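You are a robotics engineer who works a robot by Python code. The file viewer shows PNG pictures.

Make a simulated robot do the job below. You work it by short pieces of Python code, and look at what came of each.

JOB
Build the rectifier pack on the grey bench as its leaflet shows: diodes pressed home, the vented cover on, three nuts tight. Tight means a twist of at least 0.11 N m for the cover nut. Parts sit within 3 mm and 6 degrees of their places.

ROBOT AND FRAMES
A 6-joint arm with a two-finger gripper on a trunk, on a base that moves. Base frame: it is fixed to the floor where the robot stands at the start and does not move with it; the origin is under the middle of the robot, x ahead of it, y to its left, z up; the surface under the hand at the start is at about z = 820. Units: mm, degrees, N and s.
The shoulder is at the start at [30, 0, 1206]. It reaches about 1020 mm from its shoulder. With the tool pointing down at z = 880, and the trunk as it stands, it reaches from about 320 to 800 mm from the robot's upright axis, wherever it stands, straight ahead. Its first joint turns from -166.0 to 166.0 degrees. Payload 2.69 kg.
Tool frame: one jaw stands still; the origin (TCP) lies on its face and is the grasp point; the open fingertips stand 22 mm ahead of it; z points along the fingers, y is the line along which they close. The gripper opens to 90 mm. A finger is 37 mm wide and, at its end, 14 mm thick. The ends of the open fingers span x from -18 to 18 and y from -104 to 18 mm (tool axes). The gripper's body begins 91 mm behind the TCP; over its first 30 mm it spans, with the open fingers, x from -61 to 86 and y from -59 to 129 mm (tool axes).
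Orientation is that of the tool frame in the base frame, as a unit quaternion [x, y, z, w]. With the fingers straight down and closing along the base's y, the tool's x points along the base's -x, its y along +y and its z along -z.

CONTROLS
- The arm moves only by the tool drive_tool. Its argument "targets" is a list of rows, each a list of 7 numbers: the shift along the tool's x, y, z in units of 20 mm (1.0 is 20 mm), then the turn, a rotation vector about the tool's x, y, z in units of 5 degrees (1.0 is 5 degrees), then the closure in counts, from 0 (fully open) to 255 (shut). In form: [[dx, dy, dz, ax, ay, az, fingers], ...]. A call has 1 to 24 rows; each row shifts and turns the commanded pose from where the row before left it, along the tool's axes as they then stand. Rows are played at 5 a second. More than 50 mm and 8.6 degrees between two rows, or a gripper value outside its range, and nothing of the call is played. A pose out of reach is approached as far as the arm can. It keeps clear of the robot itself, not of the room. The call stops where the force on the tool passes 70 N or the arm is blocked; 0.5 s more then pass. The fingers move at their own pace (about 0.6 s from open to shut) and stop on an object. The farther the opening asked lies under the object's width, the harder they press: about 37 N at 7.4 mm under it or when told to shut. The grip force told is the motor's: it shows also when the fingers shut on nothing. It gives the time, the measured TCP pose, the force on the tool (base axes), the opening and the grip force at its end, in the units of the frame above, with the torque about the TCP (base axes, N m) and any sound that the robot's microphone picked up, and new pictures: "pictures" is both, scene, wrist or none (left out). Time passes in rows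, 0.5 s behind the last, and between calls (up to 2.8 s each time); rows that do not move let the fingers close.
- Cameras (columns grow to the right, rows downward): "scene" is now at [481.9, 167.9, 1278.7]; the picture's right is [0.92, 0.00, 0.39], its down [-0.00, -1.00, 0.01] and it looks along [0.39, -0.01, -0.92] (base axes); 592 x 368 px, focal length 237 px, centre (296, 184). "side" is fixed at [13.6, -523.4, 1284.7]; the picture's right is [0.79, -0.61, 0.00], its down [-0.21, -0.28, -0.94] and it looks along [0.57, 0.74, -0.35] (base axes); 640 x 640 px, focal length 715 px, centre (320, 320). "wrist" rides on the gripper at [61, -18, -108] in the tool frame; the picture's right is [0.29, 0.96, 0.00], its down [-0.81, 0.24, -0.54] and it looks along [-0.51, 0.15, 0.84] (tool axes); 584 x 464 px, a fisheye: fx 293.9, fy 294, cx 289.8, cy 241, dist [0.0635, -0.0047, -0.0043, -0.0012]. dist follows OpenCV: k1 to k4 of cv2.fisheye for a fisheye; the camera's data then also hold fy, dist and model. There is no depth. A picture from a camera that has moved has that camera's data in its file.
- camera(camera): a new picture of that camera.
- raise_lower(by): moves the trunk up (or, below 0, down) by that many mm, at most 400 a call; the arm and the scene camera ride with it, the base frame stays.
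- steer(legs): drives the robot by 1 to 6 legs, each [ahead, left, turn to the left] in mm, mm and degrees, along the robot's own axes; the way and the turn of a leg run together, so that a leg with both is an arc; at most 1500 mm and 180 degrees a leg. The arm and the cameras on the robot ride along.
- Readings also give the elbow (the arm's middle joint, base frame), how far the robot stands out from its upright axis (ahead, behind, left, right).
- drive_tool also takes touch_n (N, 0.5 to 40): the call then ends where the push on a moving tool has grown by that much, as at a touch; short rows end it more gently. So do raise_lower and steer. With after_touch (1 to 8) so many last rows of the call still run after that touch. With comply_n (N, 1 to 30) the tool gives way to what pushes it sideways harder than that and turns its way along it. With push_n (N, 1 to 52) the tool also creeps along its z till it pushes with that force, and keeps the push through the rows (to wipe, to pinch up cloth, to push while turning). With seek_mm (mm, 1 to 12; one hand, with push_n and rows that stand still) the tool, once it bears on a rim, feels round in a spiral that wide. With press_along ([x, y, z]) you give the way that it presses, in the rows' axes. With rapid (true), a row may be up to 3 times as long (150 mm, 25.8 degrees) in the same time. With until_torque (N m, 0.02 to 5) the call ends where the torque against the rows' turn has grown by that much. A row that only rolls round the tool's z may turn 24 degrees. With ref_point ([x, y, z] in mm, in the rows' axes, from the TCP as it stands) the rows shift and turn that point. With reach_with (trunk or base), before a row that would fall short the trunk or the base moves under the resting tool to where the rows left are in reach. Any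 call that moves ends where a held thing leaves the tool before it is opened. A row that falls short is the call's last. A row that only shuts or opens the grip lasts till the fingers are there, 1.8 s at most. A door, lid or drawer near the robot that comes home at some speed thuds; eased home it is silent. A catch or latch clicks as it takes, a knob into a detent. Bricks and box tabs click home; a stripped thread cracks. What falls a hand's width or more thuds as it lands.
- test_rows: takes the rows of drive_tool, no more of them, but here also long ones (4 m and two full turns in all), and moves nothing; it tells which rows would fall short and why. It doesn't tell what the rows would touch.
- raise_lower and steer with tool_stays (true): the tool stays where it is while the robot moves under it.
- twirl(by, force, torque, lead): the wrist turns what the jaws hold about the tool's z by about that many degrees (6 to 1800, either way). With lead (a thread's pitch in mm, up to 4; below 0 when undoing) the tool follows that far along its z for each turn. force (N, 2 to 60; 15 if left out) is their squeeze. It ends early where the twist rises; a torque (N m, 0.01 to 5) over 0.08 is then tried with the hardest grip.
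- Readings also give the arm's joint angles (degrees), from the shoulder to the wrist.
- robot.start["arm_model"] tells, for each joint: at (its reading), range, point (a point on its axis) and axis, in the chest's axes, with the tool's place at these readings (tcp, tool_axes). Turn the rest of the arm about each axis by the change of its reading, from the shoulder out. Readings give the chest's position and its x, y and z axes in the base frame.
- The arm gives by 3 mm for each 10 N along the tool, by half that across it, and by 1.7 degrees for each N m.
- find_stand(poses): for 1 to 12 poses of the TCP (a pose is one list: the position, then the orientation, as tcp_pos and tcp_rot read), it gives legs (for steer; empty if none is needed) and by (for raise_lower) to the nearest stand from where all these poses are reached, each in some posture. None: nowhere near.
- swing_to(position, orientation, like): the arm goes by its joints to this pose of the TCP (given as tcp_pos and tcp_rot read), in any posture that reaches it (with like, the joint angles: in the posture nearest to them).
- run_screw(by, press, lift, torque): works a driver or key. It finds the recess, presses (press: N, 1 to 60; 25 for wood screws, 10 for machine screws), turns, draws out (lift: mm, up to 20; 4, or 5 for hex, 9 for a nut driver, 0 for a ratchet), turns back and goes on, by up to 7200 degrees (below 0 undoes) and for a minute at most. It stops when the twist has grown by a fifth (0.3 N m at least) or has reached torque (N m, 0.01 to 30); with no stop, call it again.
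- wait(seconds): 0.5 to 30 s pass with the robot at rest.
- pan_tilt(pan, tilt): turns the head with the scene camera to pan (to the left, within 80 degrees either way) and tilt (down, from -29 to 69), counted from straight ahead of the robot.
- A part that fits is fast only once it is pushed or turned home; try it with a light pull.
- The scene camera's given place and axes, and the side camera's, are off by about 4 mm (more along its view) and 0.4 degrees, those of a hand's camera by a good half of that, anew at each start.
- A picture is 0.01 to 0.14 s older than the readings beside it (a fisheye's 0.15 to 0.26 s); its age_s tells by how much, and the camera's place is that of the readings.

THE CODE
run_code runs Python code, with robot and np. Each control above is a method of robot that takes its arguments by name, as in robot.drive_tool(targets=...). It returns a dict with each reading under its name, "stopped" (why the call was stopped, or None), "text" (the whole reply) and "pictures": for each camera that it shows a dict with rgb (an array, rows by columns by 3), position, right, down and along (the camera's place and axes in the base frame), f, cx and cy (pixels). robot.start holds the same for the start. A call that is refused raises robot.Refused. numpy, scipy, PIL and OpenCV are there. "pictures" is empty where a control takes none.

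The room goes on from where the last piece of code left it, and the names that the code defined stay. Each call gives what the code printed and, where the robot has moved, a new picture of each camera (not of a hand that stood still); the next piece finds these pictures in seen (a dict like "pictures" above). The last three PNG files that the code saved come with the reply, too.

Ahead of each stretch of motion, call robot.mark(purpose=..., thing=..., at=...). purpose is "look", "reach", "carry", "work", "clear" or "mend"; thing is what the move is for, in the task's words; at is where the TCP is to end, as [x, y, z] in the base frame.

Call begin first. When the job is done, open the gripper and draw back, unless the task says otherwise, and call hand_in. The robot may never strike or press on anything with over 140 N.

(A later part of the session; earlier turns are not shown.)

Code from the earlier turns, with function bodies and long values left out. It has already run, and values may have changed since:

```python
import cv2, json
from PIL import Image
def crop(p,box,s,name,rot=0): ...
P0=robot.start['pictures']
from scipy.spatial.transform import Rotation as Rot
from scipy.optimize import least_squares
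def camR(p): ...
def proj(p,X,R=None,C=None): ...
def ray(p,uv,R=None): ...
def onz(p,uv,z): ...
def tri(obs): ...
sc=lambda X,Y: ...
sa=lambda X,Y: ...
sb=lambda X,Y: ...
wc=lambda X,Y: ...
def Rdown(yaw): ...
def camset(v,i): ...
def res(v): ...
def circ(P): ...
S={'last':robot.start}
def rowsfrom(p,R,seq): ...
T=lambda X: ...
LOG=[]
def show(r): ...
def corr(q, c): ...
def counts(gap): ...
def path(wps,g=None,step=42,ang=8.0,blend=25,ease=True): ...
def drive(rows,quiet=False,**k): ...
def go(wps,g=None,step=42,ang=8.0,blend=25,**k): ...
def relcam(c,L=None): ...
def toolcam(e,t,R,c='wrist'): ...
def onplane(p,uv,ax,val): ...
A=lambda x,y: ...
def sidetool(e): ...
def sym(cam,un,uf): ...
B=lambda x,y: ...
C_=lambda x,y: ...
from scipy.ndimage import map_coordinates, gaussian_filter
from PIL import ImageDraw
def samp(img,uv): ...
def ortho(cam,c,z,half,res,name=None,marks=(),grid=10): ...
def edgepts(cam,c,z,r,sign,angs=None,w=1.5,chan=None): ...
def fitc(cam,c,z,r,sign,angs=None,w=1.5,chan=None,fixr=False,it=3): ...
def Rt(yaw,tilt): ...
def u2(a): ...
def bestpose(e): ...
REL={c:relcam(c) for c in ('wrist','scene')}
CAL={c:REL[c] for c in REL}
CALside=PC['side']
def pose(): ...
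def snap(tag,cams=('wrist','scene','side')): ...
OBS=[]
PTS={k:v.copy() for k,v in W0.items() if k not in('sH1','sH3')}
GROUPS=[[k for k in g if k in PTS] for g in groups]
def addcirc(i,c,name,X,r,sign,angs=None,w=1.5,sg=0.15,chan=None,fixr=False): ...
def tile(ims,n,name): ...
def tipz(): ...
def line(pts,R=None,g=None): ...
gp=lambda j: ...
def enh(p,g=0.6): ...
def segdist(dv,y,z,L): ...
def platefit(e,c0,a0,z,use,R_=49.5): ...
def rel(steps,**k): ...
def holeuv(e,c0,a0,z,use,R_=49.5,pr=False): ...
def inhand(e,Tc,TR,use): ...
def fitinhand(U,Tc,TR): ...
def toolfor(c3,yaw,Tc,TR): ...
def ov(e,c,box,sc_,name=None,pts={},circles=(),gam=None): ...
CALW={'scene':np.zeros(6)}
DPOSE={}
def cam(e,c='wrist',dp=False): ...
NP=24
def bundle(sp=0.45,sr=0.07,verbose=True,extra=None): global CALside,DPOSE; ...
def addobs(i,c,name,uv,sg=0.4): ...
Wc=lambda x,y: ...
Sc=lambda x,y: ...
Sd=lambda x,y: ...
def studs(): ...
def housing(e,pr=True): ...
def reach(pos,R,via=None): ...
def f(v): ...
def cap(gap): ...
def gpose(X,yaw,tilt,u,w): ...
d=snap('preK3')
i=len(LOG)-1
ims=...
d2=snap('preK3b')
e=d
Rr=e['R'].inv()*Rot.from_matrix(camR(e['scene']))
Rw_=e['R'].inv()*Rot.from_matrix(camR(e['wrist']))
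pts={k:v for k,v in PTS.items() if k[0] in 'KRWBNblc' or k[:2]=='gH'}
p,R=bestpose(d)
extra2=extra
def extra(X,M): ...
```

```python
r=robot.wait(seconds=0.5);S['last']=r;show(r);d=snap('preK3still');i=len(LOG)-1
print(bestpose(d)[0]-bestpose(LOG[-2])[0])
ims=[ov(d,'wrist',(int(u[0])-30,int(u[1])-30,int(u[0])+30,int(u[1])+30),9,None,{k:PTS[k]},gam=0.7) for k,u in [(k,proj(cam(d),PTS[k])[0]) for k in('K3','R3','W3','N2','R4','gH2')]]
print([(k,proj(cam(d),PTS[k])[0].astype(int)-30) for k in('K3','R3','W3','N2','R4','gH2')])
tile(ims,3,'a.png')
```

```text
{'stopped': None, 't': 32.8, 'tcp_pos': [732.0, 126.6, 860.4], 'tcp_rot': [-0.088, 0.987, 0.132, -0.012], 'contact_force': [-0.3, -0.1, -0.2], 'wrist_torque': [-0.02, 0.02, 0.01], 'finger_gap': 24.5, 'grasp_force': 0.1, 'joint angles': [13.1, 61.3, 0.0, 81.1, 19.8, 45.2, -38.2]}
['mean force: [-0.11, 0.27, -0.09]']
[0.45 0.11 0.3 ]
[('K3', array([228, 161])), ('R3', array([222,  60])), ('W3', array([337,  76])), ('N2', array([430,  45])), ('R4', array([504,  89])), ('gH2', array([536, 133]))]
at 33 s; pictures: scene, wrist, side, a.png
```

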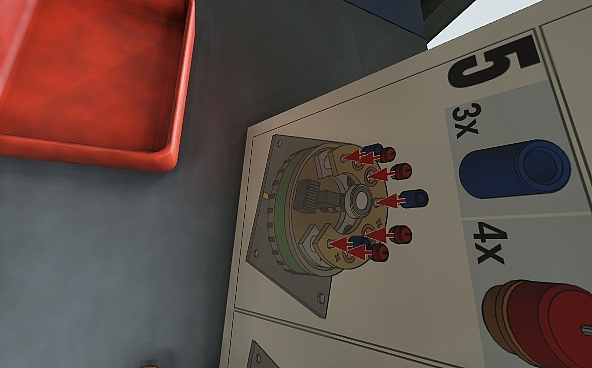

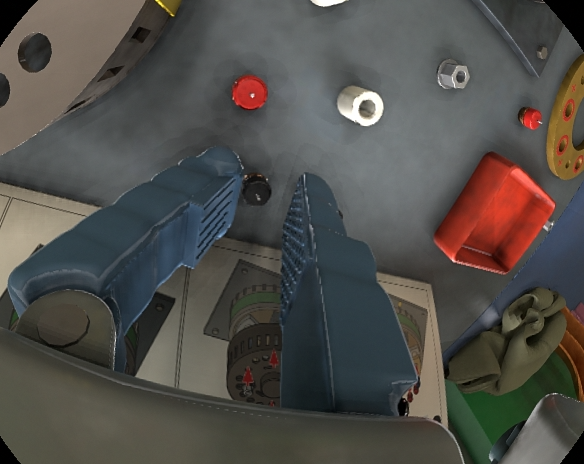

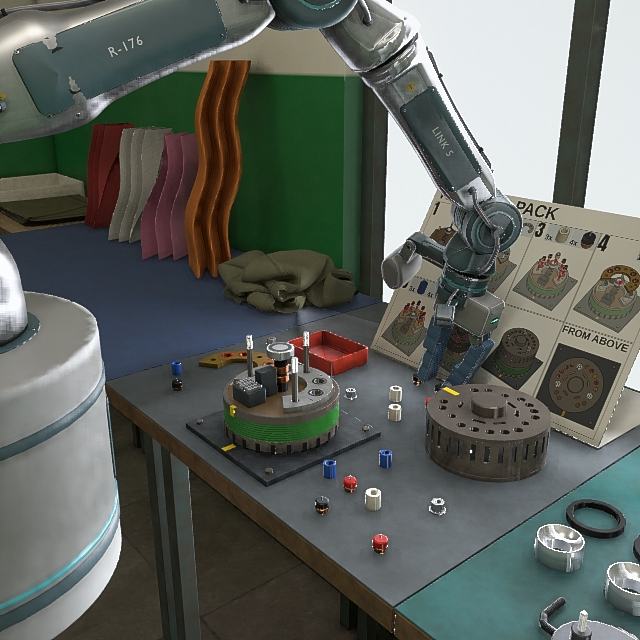

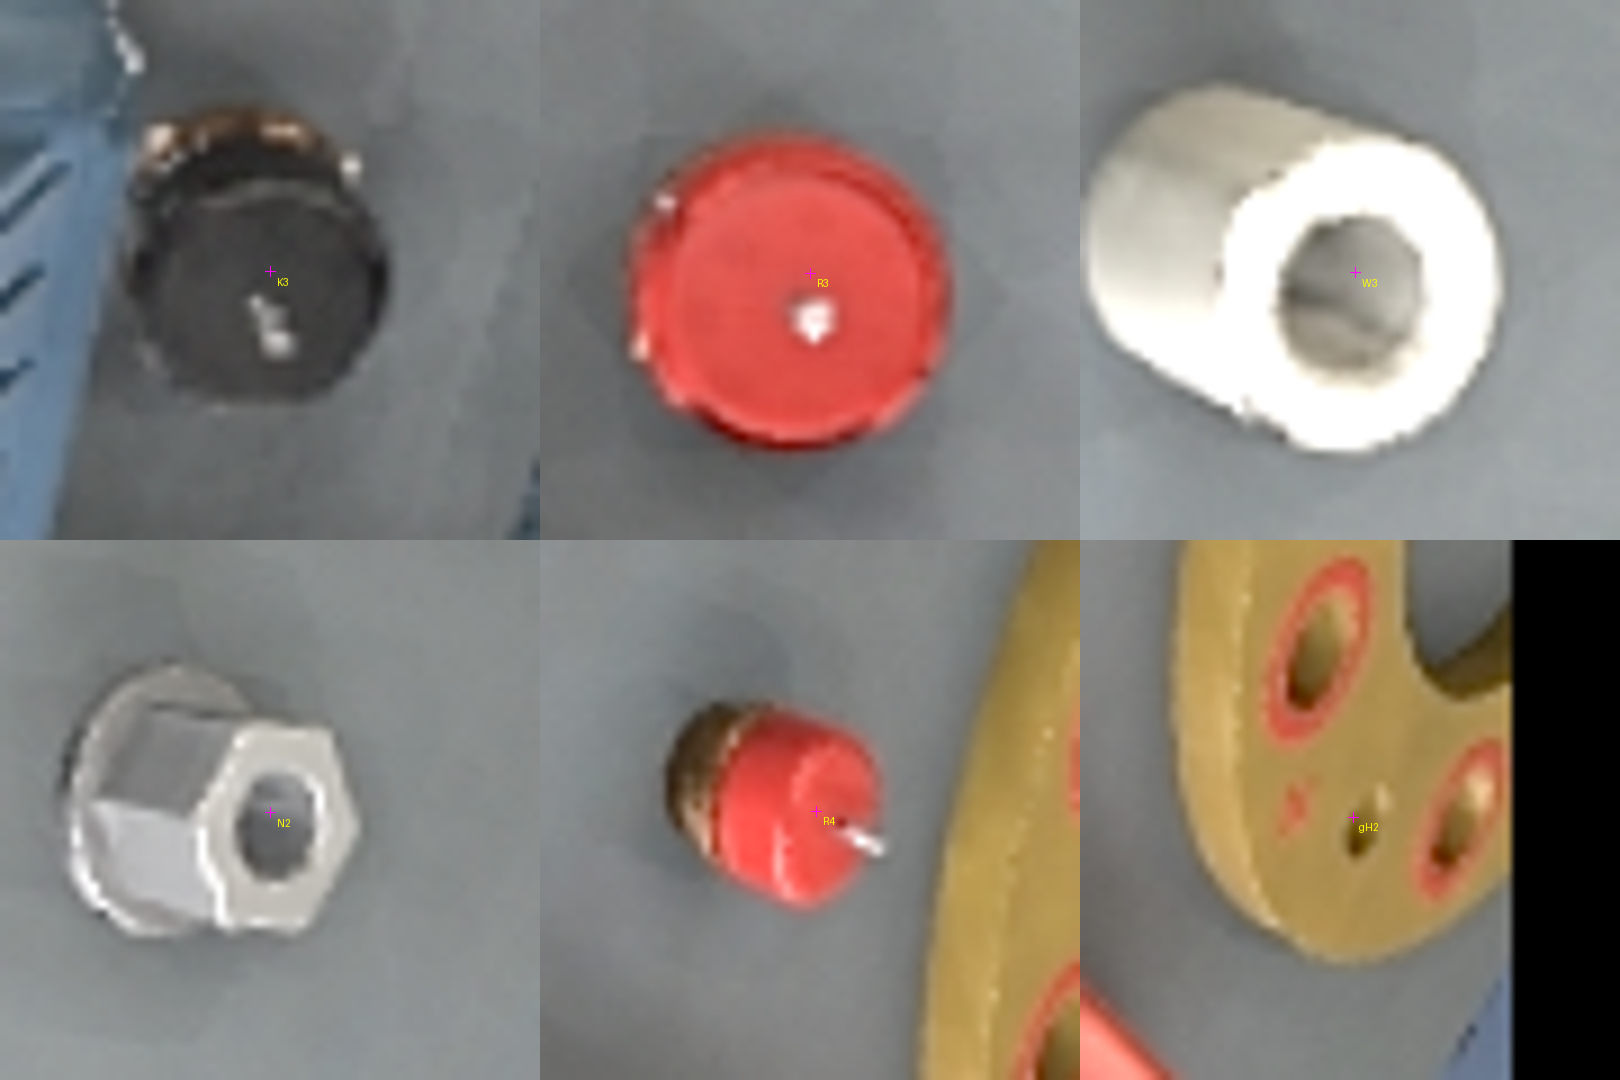

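```python
OBS[:]=[o for o in OBS if o[0]!=16]
for k,u in dict(K3=(228+256/9,161+298/9),R3=(222+255/9,60+300/9),W3=(337+273/9,76+297/9),N2=(430+279/9,45+286/9),R4=(504+291/9,89+282/9),gH2=(536+287/9,133+281/9)).items():addobs(i,'wrist',k,u,0.3)
addobs(i,'side','hTip',(385+425/11,320+690/11),0.5);addobs(i,'wrist','hTip',(304.75,172.4),0.4)
for k,X,u in [('hPa',[15,0,-44.],(220+740/8,155+810/8)),('hPb',[-15,0,-44.],A(842,1170))]:addobs(i,'wrist',k,u,0.7)
STALE={2,3,12}
import inspect
def bundle(sp=0.45,sr=0.07,verbose=True,extra=None):
    global CALside,DPOSE
    nm=sorted({o[2] for o in OBS});ix={k:i for i,k in enumerate(nm)}
    def key(o):
        if o[1]=='side' and o[2][0]!='h':return (0,'side')
        return (o[0]+1000 if (o[0] in STALE and o[1]=='wrist') else o[0],o[1])
    by={}
    for o in OBS:by.setdefault(key(o),[]).append(o)
    sn=sorted({k[0] for k in by});sx={k:i for i,k in enumerate(sn)}
    BP={i:bestpose(LOG[i%1000]) for i in sn};n0=NP+6*len(sn);hand=np.array([k[0]=='h' for k in nm])
    SG=np.array([[3]*3+[.3]*3 if i>=1000 else [sp*(1.5 if i in STALE else 1)]*3+[sr]*3 for i in sn])
    by={k:(np.array([ix[o[2]] for o in v]),np.array([o[3] for o in v]),np.array([o[4] for o in v])[:,None]) for k,v in by.items()}
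    G=[[ix[k] for k in g if k in ix] for g in GROUPS];G=[g for g in G if len(g)>1]
    rv=lambda a:cv2.Rodrigues(np.radians(np.array(a,float)))[0]
    RM={c:REL[c][1].as_matrix() for c in REL};BM={i:BP[i][1].as_matrix() for i in sn};Rs0=camR(P0['side'])
    def mounts(v): return {'wrist':(REL['wrist'][0]+v[0:3],rv(v[3:6])@RM['wrist']),'scene':(REL['scene'][0]+v[6:9],rv(v[9:12])@RM['scene'])}
    def f(v,det=False):
        X=v[n0:].reshape(-1,3);M=mounts(v);r=[];D={}
        for (i,c),(ii,uv,sg) in by.items():
            w=v[NP+6*sx[i]:NP+6+6*sx[i]];Rt_=rv(w[3:])@BM[i];pt=BP[i][0]+w[:3]
            if c=='side':R=rv(v[15:18])@Rs0;C=P0['side']['position']+v[12:15]
            else:
                R=Rt_@M[c][1];C=pt+Rt_@M[c][0]
                if c=='scene':R=rv(v[21:24])@R;C=C+v[18:21]
            Y=np.where(hand[ii][:,None],X[ii]@Rt_.T+pt,X[ii])
            e=proj(P0[c],Y,R,C)-uv;D[(i,c)]=e;r.append((e/sg).ravel())
        if det:return D
        r.append(v[:NP]/np.array([2.3]*3+[.25]*3+[3]*3+[.3]*3+[4]*3+[.4]*3+[3]*3+[.3]*3))
        r.append((v[NP:n0].reshape(-1,6)/SG).ravel())
        for g in G:r.append((X[g,2]-X[g,2].mean())/0.1)
        if extra:r.append(extra(lambda k:X[ix[k]],M))
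        return np.concatenate(r)
    o=least_squares(f,np.r_[np.zeros(n0),np.array([PTS[k] for k in nm]).ravel()],loss='soft_l1',f_scale=2,max_nfev=25)
    v=o.x;CAL.update({c:(m[0],Rot.from_matrix(m[1])) for c,m in mounts(v).items()});CALW['scene']=v[18:24]
    for k in nm:PTS[k]=v[n0:].reshape(-1,3)[ix[k]]
    R=rv(v[15:18])@Rs0;CALside=dict(P0['side'],position=P0['side']['position']+v[12:15],right=R[:,0],down=R[:,1],along=R[:,2])
    DPOSE={i:v[NP+6*sx[i]:NP+6+6*sx[i]] for i in sn}
    if verbose:
        sd=np.sqrt(np.diag(np.linalg.pinv(o.jac.T@o.jac)))
        print('mounts (wrist, scene, side, scene-world)\n',v[:NP].reshape(4,6),'\nsd wrist',sd[:6])
        for i in sn[-9:]:print(i,LOG[i%1000]['tag'],DPOSE[i])
        print({k:round(float(np.sqrt((e**2).mean())),2) for k,e in f(v,True).items()})
    return o
o=bundle(extra=extra)
print(studs(),PTS['BR'],PTS['RIM'],PTS['g0'],PTS['hTip'],PTS['hPa'])
for k in PTS:
    if k[0] in 'KRWBNd' and len(k)==2:print(k,PTS[k],end='; ')
zb0=PTS['g0'][2]-7.5
def prof(k,P):return [(np.r_[PTS[k][:2],PTS[k][2]-dz],r_,col) for dz,r_,col in P]
DP=[(0,6.2,'lime'),(1,7.4,'lime'),(8,7.4,'cyan'),(9.5,7.6,'yellow'),(13.5,6,'yellow')]
ims=[ov(d,'wrist',(int(u[0])-30,int(u[1])-28,int(u[0])+18,int(u[1])+20),12,None,{},prof(k,DP),gam=0.7) for k,u in [(k,proj(cam(d),PTS[k])[0]) for k in('K3','R4')]]
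for im,k in zip(list(ims),('K3','R4')):ims.append(ov(d,'wrist',(lambda u:(int(u[0])-30,int(u[1])-28,int(u[0])+18,int(u[1])+20))(proj(cam(d),PTS[k])[0]),12,None,gam=0.7))
tile(ims,2,'a.png')
```

```text
mounts (wrist, scene, side, scene-world)
 [[-0.36 -0.32  0.72 -0.37 -0.29 -0.14]
 [ 3.81  4.32 -0.64  0.15  0.04 -0.11]
 [ 1.34  0.09 -1.73  0.05 -0.11 -0.27]
 [ 1.21 -1.07 -1.16  0.14 -0.09  0.03]] 
sd wrist [0.53 0.33 1.5  0.07 0.07 0.09]
3 preGrey [-0.02 -0.25 -0.01  0.    0.    0.01]
4 touchGrey [ 0.38 -0.04  0.43  0.02 -0.01 -0.02]
11 wait [ 0.  0. -0. -0.  0. -0.]
12 overStuds [-0.35 -0.56  0.37 -0.02 -0.02 -0.03]
15 released [-0.09 -0.3  -0.33  0.06 -0.01 -0.  ]
17 preK3still [-0.38  0.12 -0.25 -0.05 -0.03  0.01]
1002 aboveGrey [ 0.04  1.19 -0.19 -0.    0.11  0.05]
1003 preGrey [ 0.36 -0.48 -0.27  0.11  0.04  0.2 ]
1012 overStuds [-1.07 -1.71  1.    0.11 -0.04  0.17]
{(0, 'scene'): 0.37, (0, 'side'): 0.28, (0, 'wrist'): 0.51, (1002, 'wrist'): 0.07, (1003, 'wrist'): 0.09, (3, 'scene'): 0.03, (2, 'scene'): 0.04, (1, 'scene'): 0.14, (4, 'wrist'): 0.07, (4, 'scene'): 0.04, (1012, 'wrist'): 0.2, (12, 'scene'): 0.21, (11, 'wrist'): 0.19, (11, 'scene'): 0.05, (12, 'side'): 0.25, (15, 'wrist'): 0.27, (15, 'scene'): 0.09, (1, 'side'): 0.22, (2, 'side'): 0.54, (17, 'wrist'): 0.2, (17, 'side'): 0.52}
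(array([487.9 , 167.42]), np.float64(49.92780440447263), [-104.52364389410687, 12.979924582493373, 109.22207787898658], np.float64(942.8829721931186)) [487.79 167.45 937.93] [487.88 167.4  878.93] [789.43 416.07 824.58] [16.47  0.82 25.28] [ 15.42   0.21 -41.07]
R1 [428.4  -89.22 830.02]; K1 [422.25  -2.48 830.02]; W1 [472.71 -29.07 834.32]; R2 [472.87  10.42 830.02]; B1 [473.21  48.35 833.72]; B2 [541.11  25.18 833.72]; N1 [522.88 -78.13 827.37]; W2 [631.38 104.76 834.31]; W3 [673.01 145.56 834.3 ]; N2 [626.54 191.88 827.37]; R3 [690.8   94.39 830.02]; K2 [734.62 164.5  830.01]; K3 [734.14 117.18 830.03]; R4 [603.63 276.43 830.03]; N3 [650.03 431.38 827.37]; B3 [464.69 420.76 833.72]; K4 [438.34 367.19 830.01]; BR [487.79 167.45 937.93]; d1 [508.65 121.   886.66]; d2 [533.12 144.81 886.67]; d4 [523.47 201.96 886.67]; d5 [499.3  215.37 886.69];
at 33 s; pictures: a.png
```

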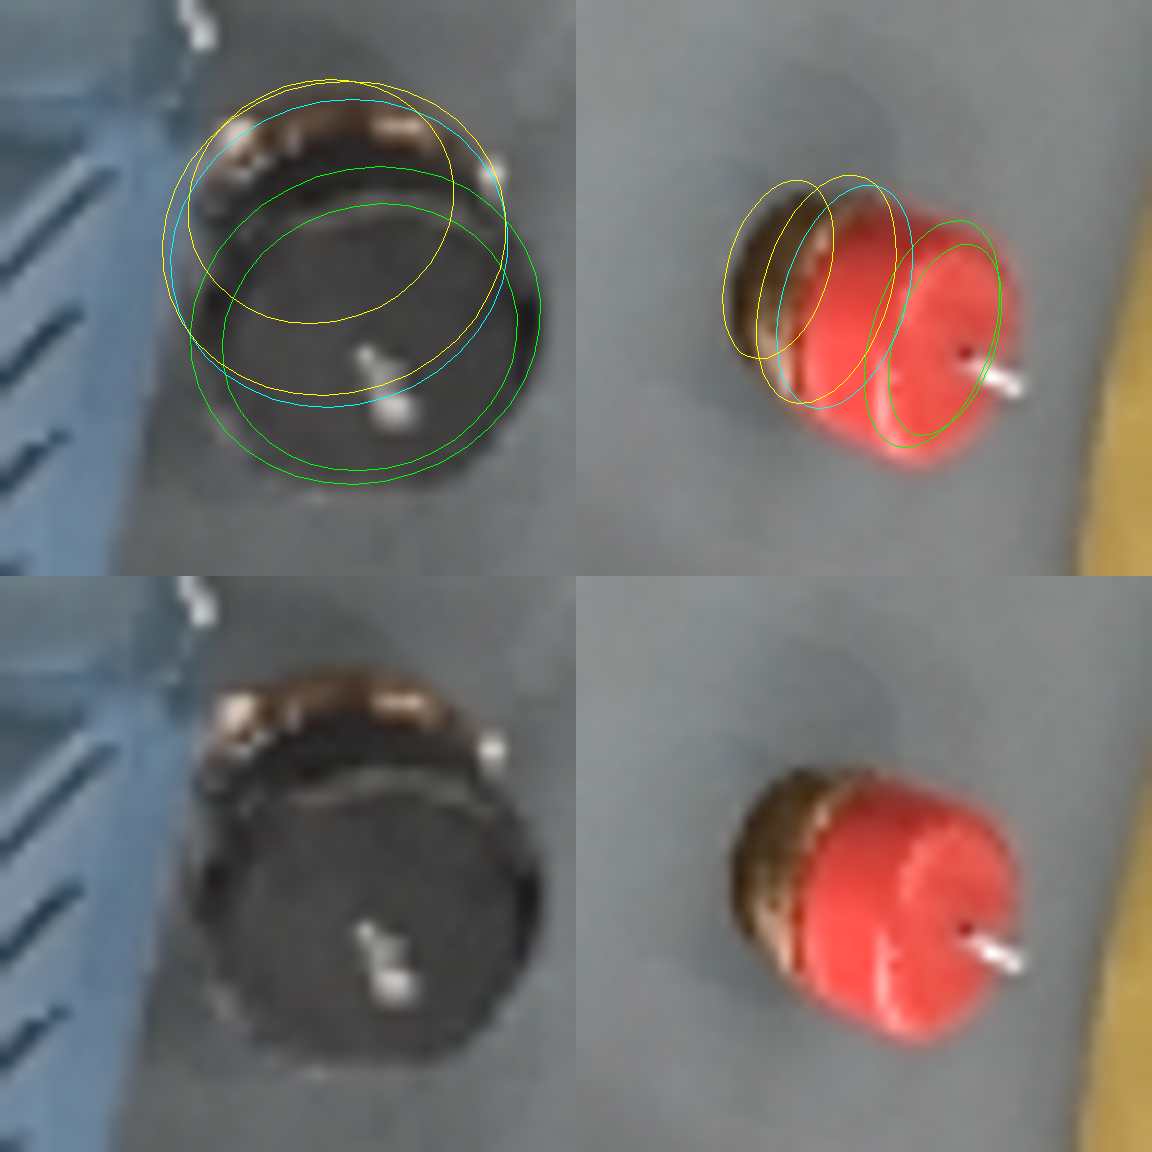

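```python
extra3=extra
def extra(X,M):return np.r_[extra3(X,M),(X('hTip')[2]-22.5)/0.3]
o=bundle(extra=extra,verbose=False)
ZB=PTS['g0'][2]-7.5;print('bench',ZB,studs(),PTS['BR'],PTS['d1'],PTS['hTip'],CAL['wrist'][0])
from scipy.spatial import ConvexHull
SHAPE={'D':[(0,5.6),(0.5,6.0),(5,7.5),(13,7.5),(14,6.5)],'W':[(0,8.25),(18,8.25)],'B':[(0,7.2),(17,7.2)]}
CIRC=np.array([u2(a_) for a_ in range(0,360,6)])
def model(kind,X,ax=(0,0)):
    Rm=Rot.from_rotvec(np.radians([ax[0],ax[1],0]));Hh=SHAPE[kind][-1][0]
    return np.concatenate([Rm.apply(r_*CIRC+[0,0,h-Hh]) for h,r_ in SHAPE[kind]])+X   # X = top centre
def fingermask(e,q,pad=0.6):
    p,R=bestpose(e);m=np.zeros(q['rgb'].shape[:2],np.uint8)
    def fill(Pt):
        U=proj(q,p+R.apply(Pt));cv2.fillConvexPoly(m,np.round(U[ConvexHull(U).vertices]-.5).astype(np.int32),1)
    fill([(x,y,z) for x in(-16.5,16.5) for y in(-pad,14) for z in(-45,-10,23)])
    c=cap(e['r']['finger_gap']);sp=np.random.RandomState(0).randn(300,3);sp/=np.linalg.norm(sp,axis=1)[:,None]
    fill(np.r_[c+[11.3,0,0]+sp*(10.5+pad),c-[11.3,0,0]+sp*(10.5+pad)])
    return m
def silfit(e,kind,X0,free='xy',w=4,its=4,q=None,ax0=(0,0),prior=None,name=None,cname='wrist'):
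    q=q or cam(e,cname);img=q['rgb'].astype(float);m=fingermask(e,q) if cname=='wrist' else np.zeros(img.shape[:2],np.uint8)
    v=np.r_[X0,ax0].astype(float);idx={'xy':[0,1],'xyz':[0,1,2],'xyt':[0,1,3,4],'all':[0,1,2,3,4]}[free];v0=v.copy()
    ps=np.array(prior if prior is not None else [5,5,2,8,8.])
    for it in range(its):
        U=proj(q,model(kind,v[:3],v[3:]));hv=ConvexHull(U).vertices;a=U[hv];b_=np.roll(a,-1,0);I=[];N=[];Q=[]
        for k in range(len(hv)):
            L=np.linalg.norm(b_[k]-a[k]);n=max(1,int(L/1.5));t=(b_[k]-a[k])/L
            for s_ in (np.arange(n)+.5)/n:I.append((hv[k],hv[(k+1)%len(hv)],s_));N.append([t[1],-t[0]]);Q.append(a[k]+s_*(b_[k]-a[k]))
        N=np.array(N);Q=np.array(Q);ww=w if it==0 else max(1.5,w/2**it);ts=np.arange(-ww,ww+.01,.1)
        Pq=(Q[:,None]+ts[None,:,None]*N[:,None]).reshape(-1,2);V=samp(img,Pq).reshape(len(Q),len(ts),3)
        G=np.linalg.norm(np.gradient(gaussian_filter(V,(0,5,0),mode='nearest'),axis=1),axis=2);j=G.argmax(1);Ept=Q+ts[j][:,None]*N
        ok=(j>1)&(j<len(ts)-2)&(G.max(1)>0.5)
        for dd in (0,1.5):
            u=np.clip((Ept+dd*N).astype(int),0,[img.shape[1]-1,img.shape[0]-1]);ok&=m[u[:,1],u[:,0]]==0
        ia=np.array([x[0] for x in I])[ok];ib=np.array([x[1] for x in I])[ok];s_=np.array([x[2] for x in I])[ok][:,None];Nn=N[ok];Ee=Ept[ok]
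        def f(x):
            vv=v.copy();vv[idx]=x;U=proj(q,model(kind,vv[:3],vv[3:]))
            return np.r_[((U[ia]*(1-s_)+U[ib]*s_-Ee)*Nn).sum(1),0.5*(x-v0[idx])/ps[idx]]
        o=least_squares(f,v[idx],loss='cauchy',f_scale=0.4 if it else 1.0);v[idx]=o.x
    c=proj(q,v[:3]-[0,0,6])[0].astype(int);box=np.array([c[0]-40,c[1]-40,c[0]+40,c[1]+40]);Im=Image.fromarray(enh(q,.7)).crop(tuple(box)).resize((640,640),Image.BICUBIC);D=ImageDraw.Draw(Im)
    U=proj(q,model(kind,v[:3],v[3:]));hv=ConvexHull(U).vertices;D.line([tuple(u) for u in (U[np.r_[hv,hv[0]]]-box[:2])*8],fill='lime')
    D.line([tuple(u) for u in (U[-60:]-box[:2])*8],fill='cyan')
    for u in (Ee-box[:2])*8:D.point(tuple(u),fill='yellow')
    axv=Rot.from_rotvec(np.radians([v[3],v[4],0])).apply([0,0,1]);D.line([tuple(u) for u in (proj(q,[v[:3],v[:3]+4*axv])-box[:2])*8],fill='magenta')
    if name:Im.save(name)
    S['im']=Im;print('fit',v,'n',ok.sum(),'med',round(float(np.median(np.abs(o.fun))),2));return v
def uvw(X,e=None):
    p,R=bestpose(e) if e else pose();y=R.apply([0,-1,0]);y[2]=0;y/=np.linalg.norm(y);x=np.cross([0,0,-1.],-y)*-1
    x=R.apply([1,0,0]);x[2]=0;x/=np.linalg.norm(x);D_=np.array(X[:3])-p;return np.array([D_@x,D_@y,-D_[2]])
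ims=[]
for k,kind,h in(('K3','D',14),('R3','D',14),('W3','W',18)):
    v=silfit(d,kind,np.r_[PTS[k][:2],ZB+h]);ims.append(S['im']);print(k,PTS[k],uvw(v))
    if k=='K3':XK=v[:3]
tile(ims,3,'a.png')
```

```text
bench 817.0970051624959 (array([488.12, 167.62]), np.float64(49.94127091301663), [-104.68578404491132, 12.944404434307174, 108.97628853565588], np.float64(942.8847726627718)) [488.06 167.65 937.94] [508.68 120.97 886.79] [16.55  0.84 24.76] [  59.5   -20.11 -107.91]
fit [734.22 117.03 831.1    0.     0.  ] n 49 med 0.28
K3 [734.25 117.05 830.03] [-1.   10.65 29.4 ]
fit [691.19  94.48 831.1    0.     0.  ] n 64 med 0.37
R3 [690.83  94.25 830.02] [45.32 25.3  29.4 ]
fit [673.27 145.77 835.1    0.     0.  ] n 83 med 0.2
W3 [673.05 145.54 834.29] [ 53.96 -28.34  25.4 ]
at 33 s; pictures: a.png
```

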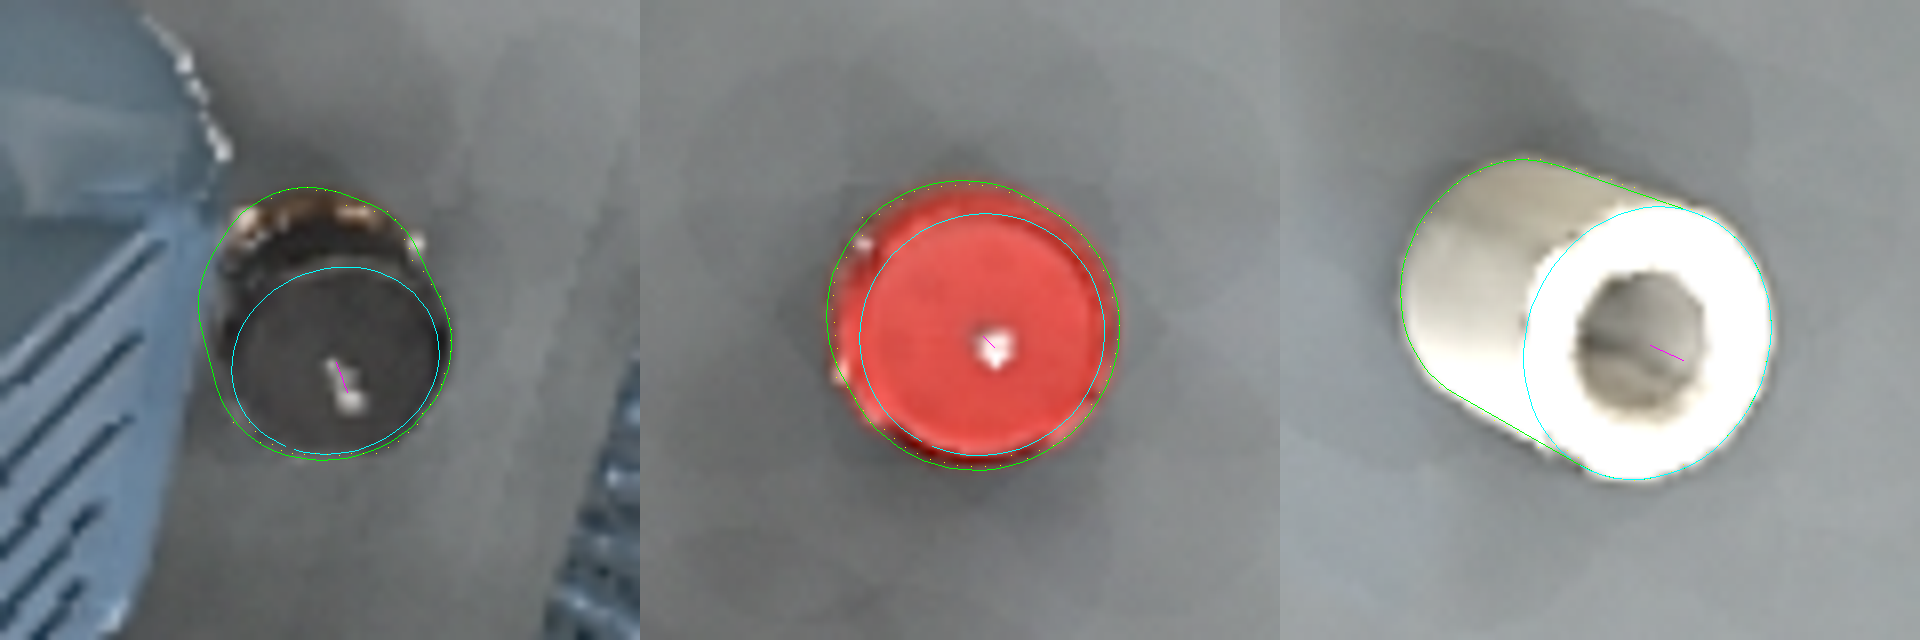

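```python
def extra(X,M):return np.r_[extra3(X,M),(X('hTip')[2]-22.0)/0.05]
o=bundle(extra=extra,verbose=False)
ZB=PTS['g0'][2]-7.5;print('bench',ZB,studs(),PTS['BR'],PTS['d1'],PTS['hTip'],PTS['hPa'],CAL['wrist'][0],PTS['K3'],PTS['W3'],PTS['B1'],PTS['N1'])
def cap(gap):
    y=-(gap+10.4);return np.array([0,y,-83.3+np.sqrt(90.6**2-(y+47.5)**2)])
SHAPE['D']=[(0,5.6),(0.5,6.0),(5,7.3),(12.6,7.3),(13.6,6.3)];HD=13.6;RD=7.3
XK=silfit(d,'D',np.r_[PTS['K3'][:2],ZB+HD])[:3]
def capuw(gap,tilt):
    c=cap(gap);t=np.radians(tilt);return -c[1]*np.cos(t)-c[2]*np.sin(t),-c[1]*np.sin(t)+c[2]*np.cos(t)
TD=17;GD=19
wb=capuw(GD,TD)[1]+10.5;wtop=wb-HD;uD=-(wtop+0.5)*np.tan(np.radians(TD))+RD+0.6
print(capuw(GD,TD),capuw(14,TD),wb,wtop,uD,22*np.cos(np.radians(TD)))
pg,Rg=gpose(XK,10,TD,uD,wtop)
p,R=pose();g=counts(GD);back=-u2(10-90)
rows=rowsfrom(p,R,[(pg+[0,0,11]+0.5*back,Rg,g),(pg+[0,0,6]+0.3*back,Rg,g)]+[(pg+[0,0,z],Rg,g) for z in (3,1.5,0,-1.5,-3)])
r=drive(rows,touch_n=2.5)
def settle(tag):
    S['last']=robot.wait(seconds=0.5);return snap(tag)
d=snap('atK3');print(pose()[0]-pg)
v=silfit(d,'D',XK,name='a.png');print(uvw(v))
```

```text
bench 817.1442947890757 (array([488.16, 167.65]), np.float64(49.95206026011907), [-104.62150701094006, 12.944792573437898, 109.05662986367936], np.float64(942.8915792437642)) [488.08 167.68 937.97] [508.75 121.06 886.96] [17.28  0.28 21.98] [ 15.4    0.12 -41.35] [  59.34  -20.13 -107.95] [734.18 116.96 830.05] [673.08 145.42 834.31] [473.19  48.58 833.65] [522.88 -78.1  827.36]
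fit [734.42 117.33 830.74   0.     0.  ] n 52 med 0.23
(np.float64(26.515037449593926), np.float64(13.830146751888739)) (np.float64(22.074985668085397), np.float64(11.251383648474754)) 24.33014675188874 10.730146751888741 4.466599580664293 21.03870463118678
{'stopped': "stopped in row 7: the force on the tool changed by as much as was asked; the commanded pose now lies on the row's line, as far along as the tool got", 't': 34.8, 'tcp_pos': [733.1, 121.5, 841.4], 'tcp_rot': [-0.084, 0.986, 0.146, -0.013], 'contact_force': [0.3, -0.6, 1.2], 'wrist_torque': [-0.04, -0.02, 0.03], 'finger_gap': 18.6, 'grasp_force': 0.0, 'joint angles': [14.0, 64.2, 0.0, 78.5, 21.4, 46.1, -39.9]}
["joints allow a turn about the tool's z of: [210.0, -130.0]", "stopped in row 7: the force on the tool changed by as much as was asked; the commanded pose now lies on the row's line, as far along as the tool got"]
[-0.14  0.72  0.78]
fit [734.46 116.69 830.74   0.     0.  ] n 50 med 0.56
[ 0.02  5.84 11.51]
at 35 s; pictures: scene, wrist, side, a.png
```

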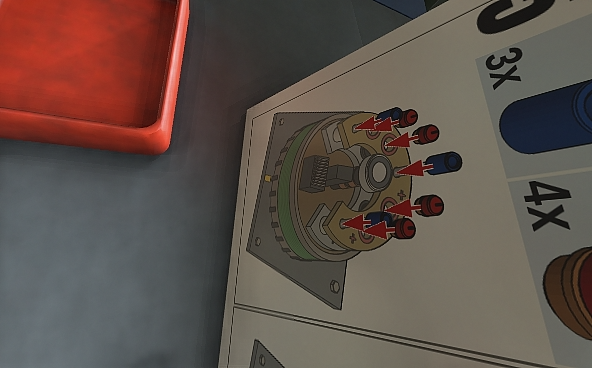

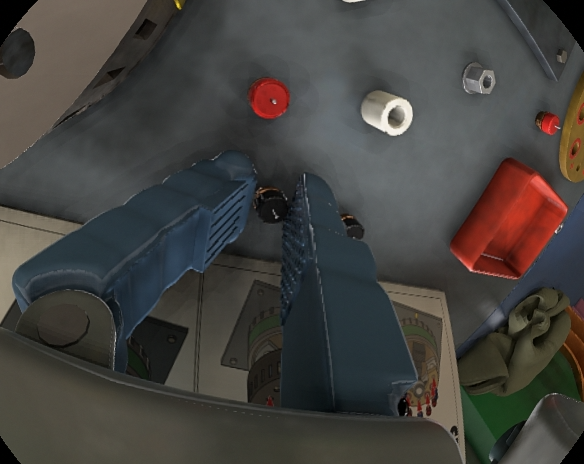

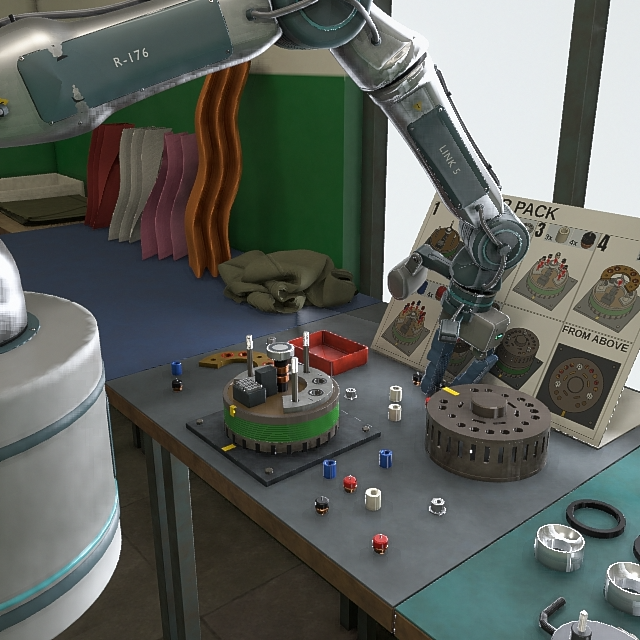

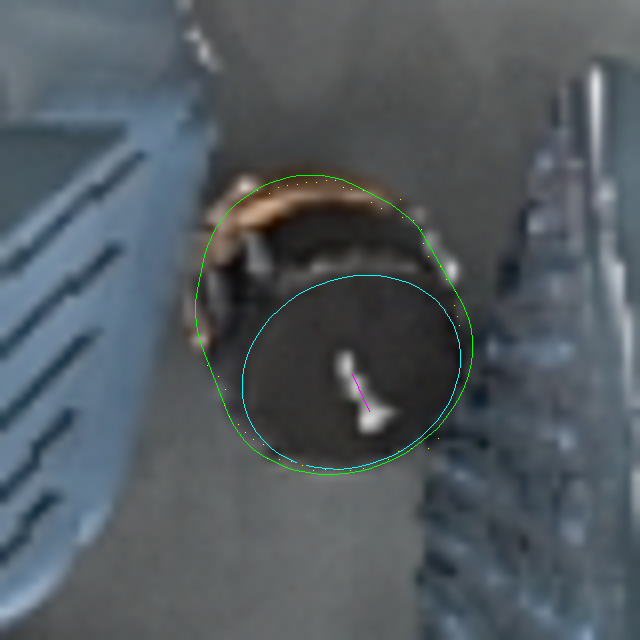

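```python
out=u2(10-90);g=counts(11.6)
r=rel([(*(2.0*out[:2]),0,S['g']),(0,0,0,S['g']),(0,0,0,g),(0,0,0,g),(0,0,0,g)]);d=snap('gripK3')
v=silfit(d,'D',XK,free='xyt',name='a.png');print(uvw(v))
```

```text
{'stopped': None, 't': 36.1, 'tcp_pos': [733.7, 119.8, 841.9], 'tcp_rot': [-0.084, 0.986, 0.146, -0.014], 'contact_force': [0.0, 0.4, 0.6], 'wrist_torque': [-0.01, -0.03, -0.02], 'finger_gap': 14.2, 'grasp_force': 14.3, 'joint angles': [14.2, 64.4, 0.0, 78.0, 21.4, 46.6, -40.0]}
['mean force: [0.29, 0.28, 0.94]', "joints allow a turn about the tool's z of: [210.0, -130.0]"]
fit [732.31 112.3  830.74  24.95 -14.64] n 30 med 0.23
[ 2.45  6.64 11.21]
at 36 s; pictures: scene, wrist, side, a.png
```

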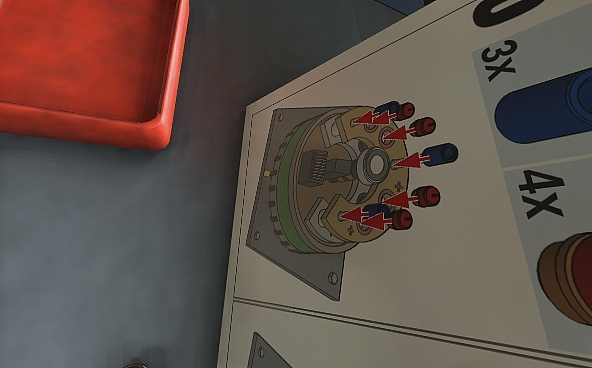

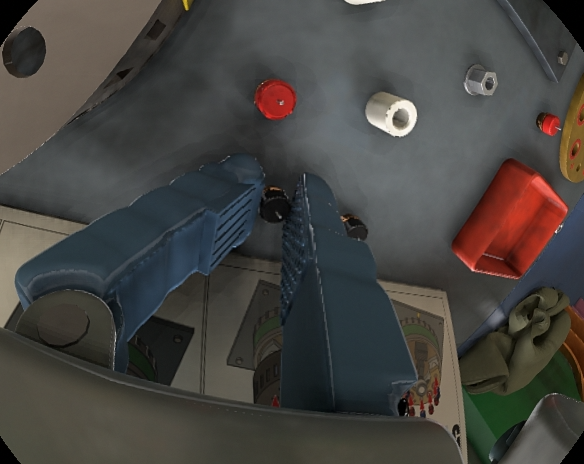

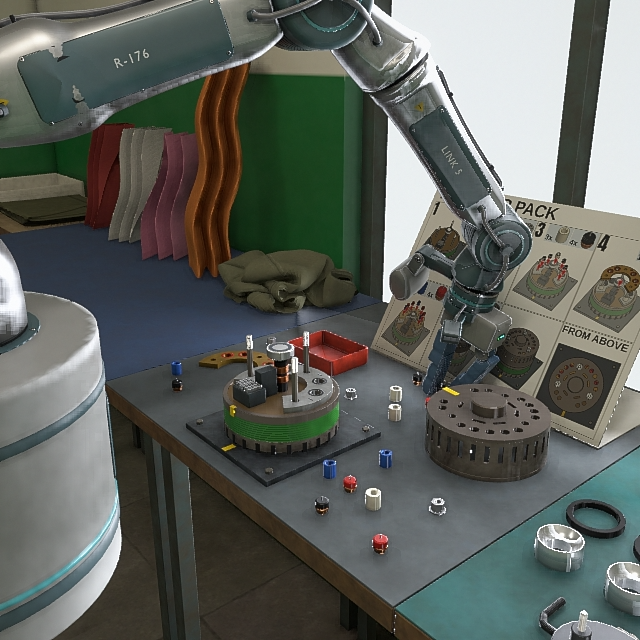

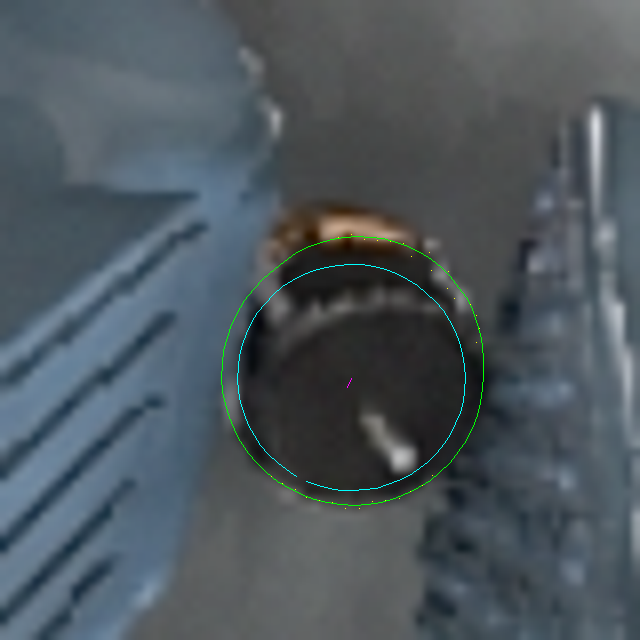

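```python
box=(245,175,301,235)
def dprof(X,ax=(0,0)):
    Rm=Rot.from_rotvec(np.radians([ax[0],ax[1],0]));return [X+Rm.apply(r_*np.r_[CIRC,CIRC[:1]]+[0,0,h]) for h,r_ in [(0,6.3),(-1,7.3),(-8.6,7.3)]]+[X+Rm.apply([[0,0,0],[0,0,5.]])]
def ovl(e,box,sc_,lines,c='wrist',gam=.55):
    I=ov(e,c,box,sc_,gam=gam);D=ImageDraw.Draw(I);q=cam(e,c)
    for L,col in zip(lines,['cyan','lime','yellow','magenta']*4):D.line([tuple(u) for u in (proj(q,L)-box[:2])*sc_],fill=col)
    return I
tile([ov(e,'wrist',box,13,gam=.55) for e in LOG[-2:]],2,'a.png');print(box)
```

```text
(245, 175, 301, 235)
at 36 s; pictures: a.png
```

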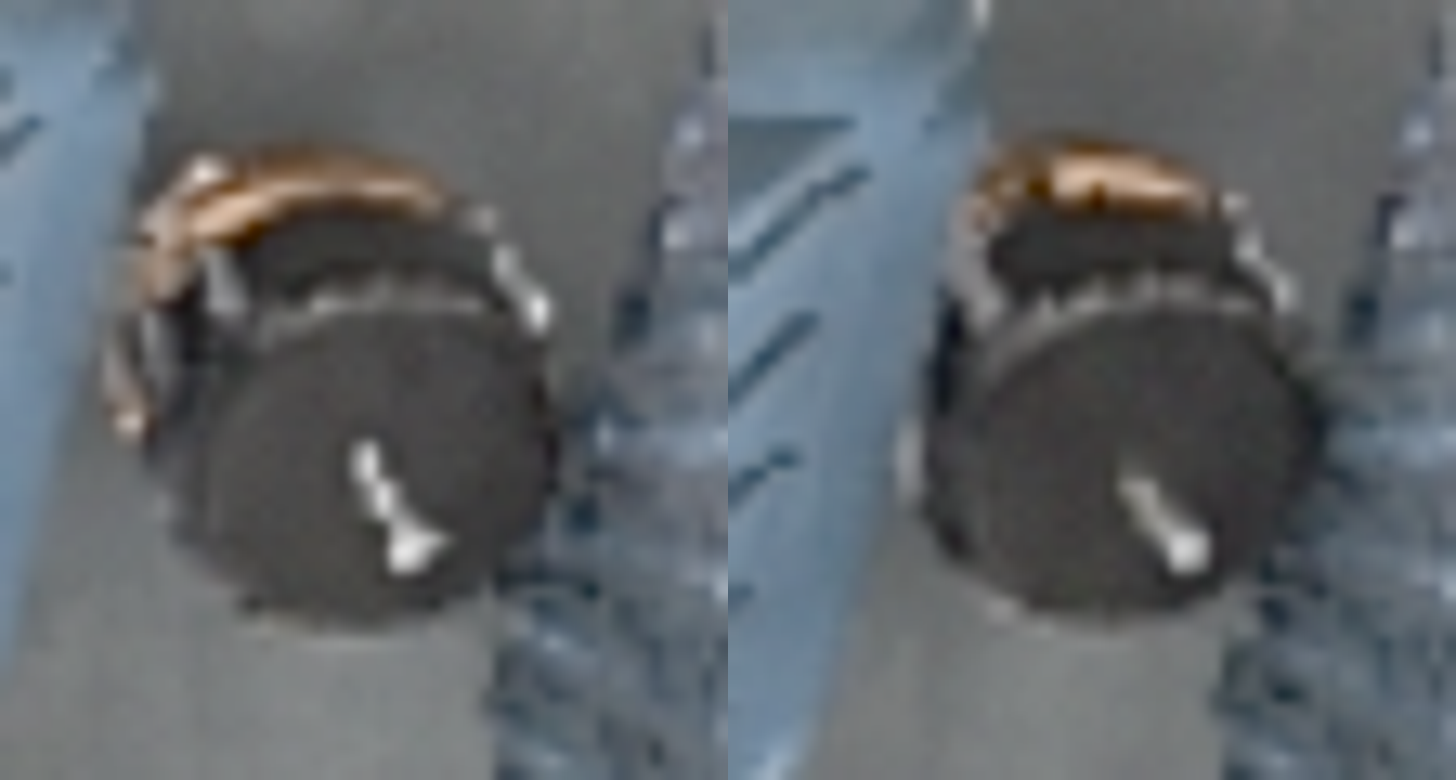

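```python
Xt=onz(cam(d),(245+418/13,175+468/13),ZB+HD);hd=uvw(Xt);print(Xt,hd)
def hpose(X,yaw,tilt,hd):
    """tool pose that puts the held point (x,u,w offsets) at X"""
    return np.array(X,float)-hd[1]*u2(yaw-90)-hd[0]*u2(yaw+180)+[0,0,hd[2]],Rt(yaw,tilt)
def still(rows,n=2):return rows+[[0,0,0,0,0,0,rows[-1][6]]]*n
ZP=PTS['d1'][2]
pg,Rg=hpose(PTS['d1']+[0,0,HD+4],23,TD,hd)
robot.mark(purpose='carry',thing='black diode',at=list(pg-[0,0,6]))
p,R=pose()
rows=path([(p+[-3,0,45],R),(pg+[70,-8,35],Rg),(pg+[0,0,28],Rg),(pg,Rg)],S['g'],step=36,blend=25)
r=drive(still(rows));d=snap('overD1');print(pose()[0]-pg)
box=(235,165,315,245)
tile([ov(d,'wrist',box,9,gam=.6),ov(d,'wrist',box,9,None,{},[(PTS['d1'],10.4,'lime'),(PTS['d1'],6,'cyan')],gam=.6)],2,'a.png')
ov(d,'side',(270,345,370,415),12,'b.png')
```

```text
[733.61 114.57 830.74] [ 0.8   4.63 11.21]
{'stopped': None, 't': 38.7, 'tcp_pos': [507.4, 125.7, 914.9], 'tcp_rot': [-0.197, 0.969, 0.143, -0.03], 'contact_force': [-1.2, 0.2, -0.6], 'wrist_torque': [0.03, 0.02, 0.02], 'finger_gap': 14.2, 'grasp_force': 14.2, 'joint angles': [19.6, 40.0, 0.0, 123.2, 24.6, 30.6, -65.3]}
['mean force: [0.3, 0.07, -0.35]', "joints allow a turn about the tool's z of: [230.0, -100.0]"]
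[-0.21 -0.18 -0.47]
at 39 s; pictures: scene, wrist, side, a.png, b.png
```

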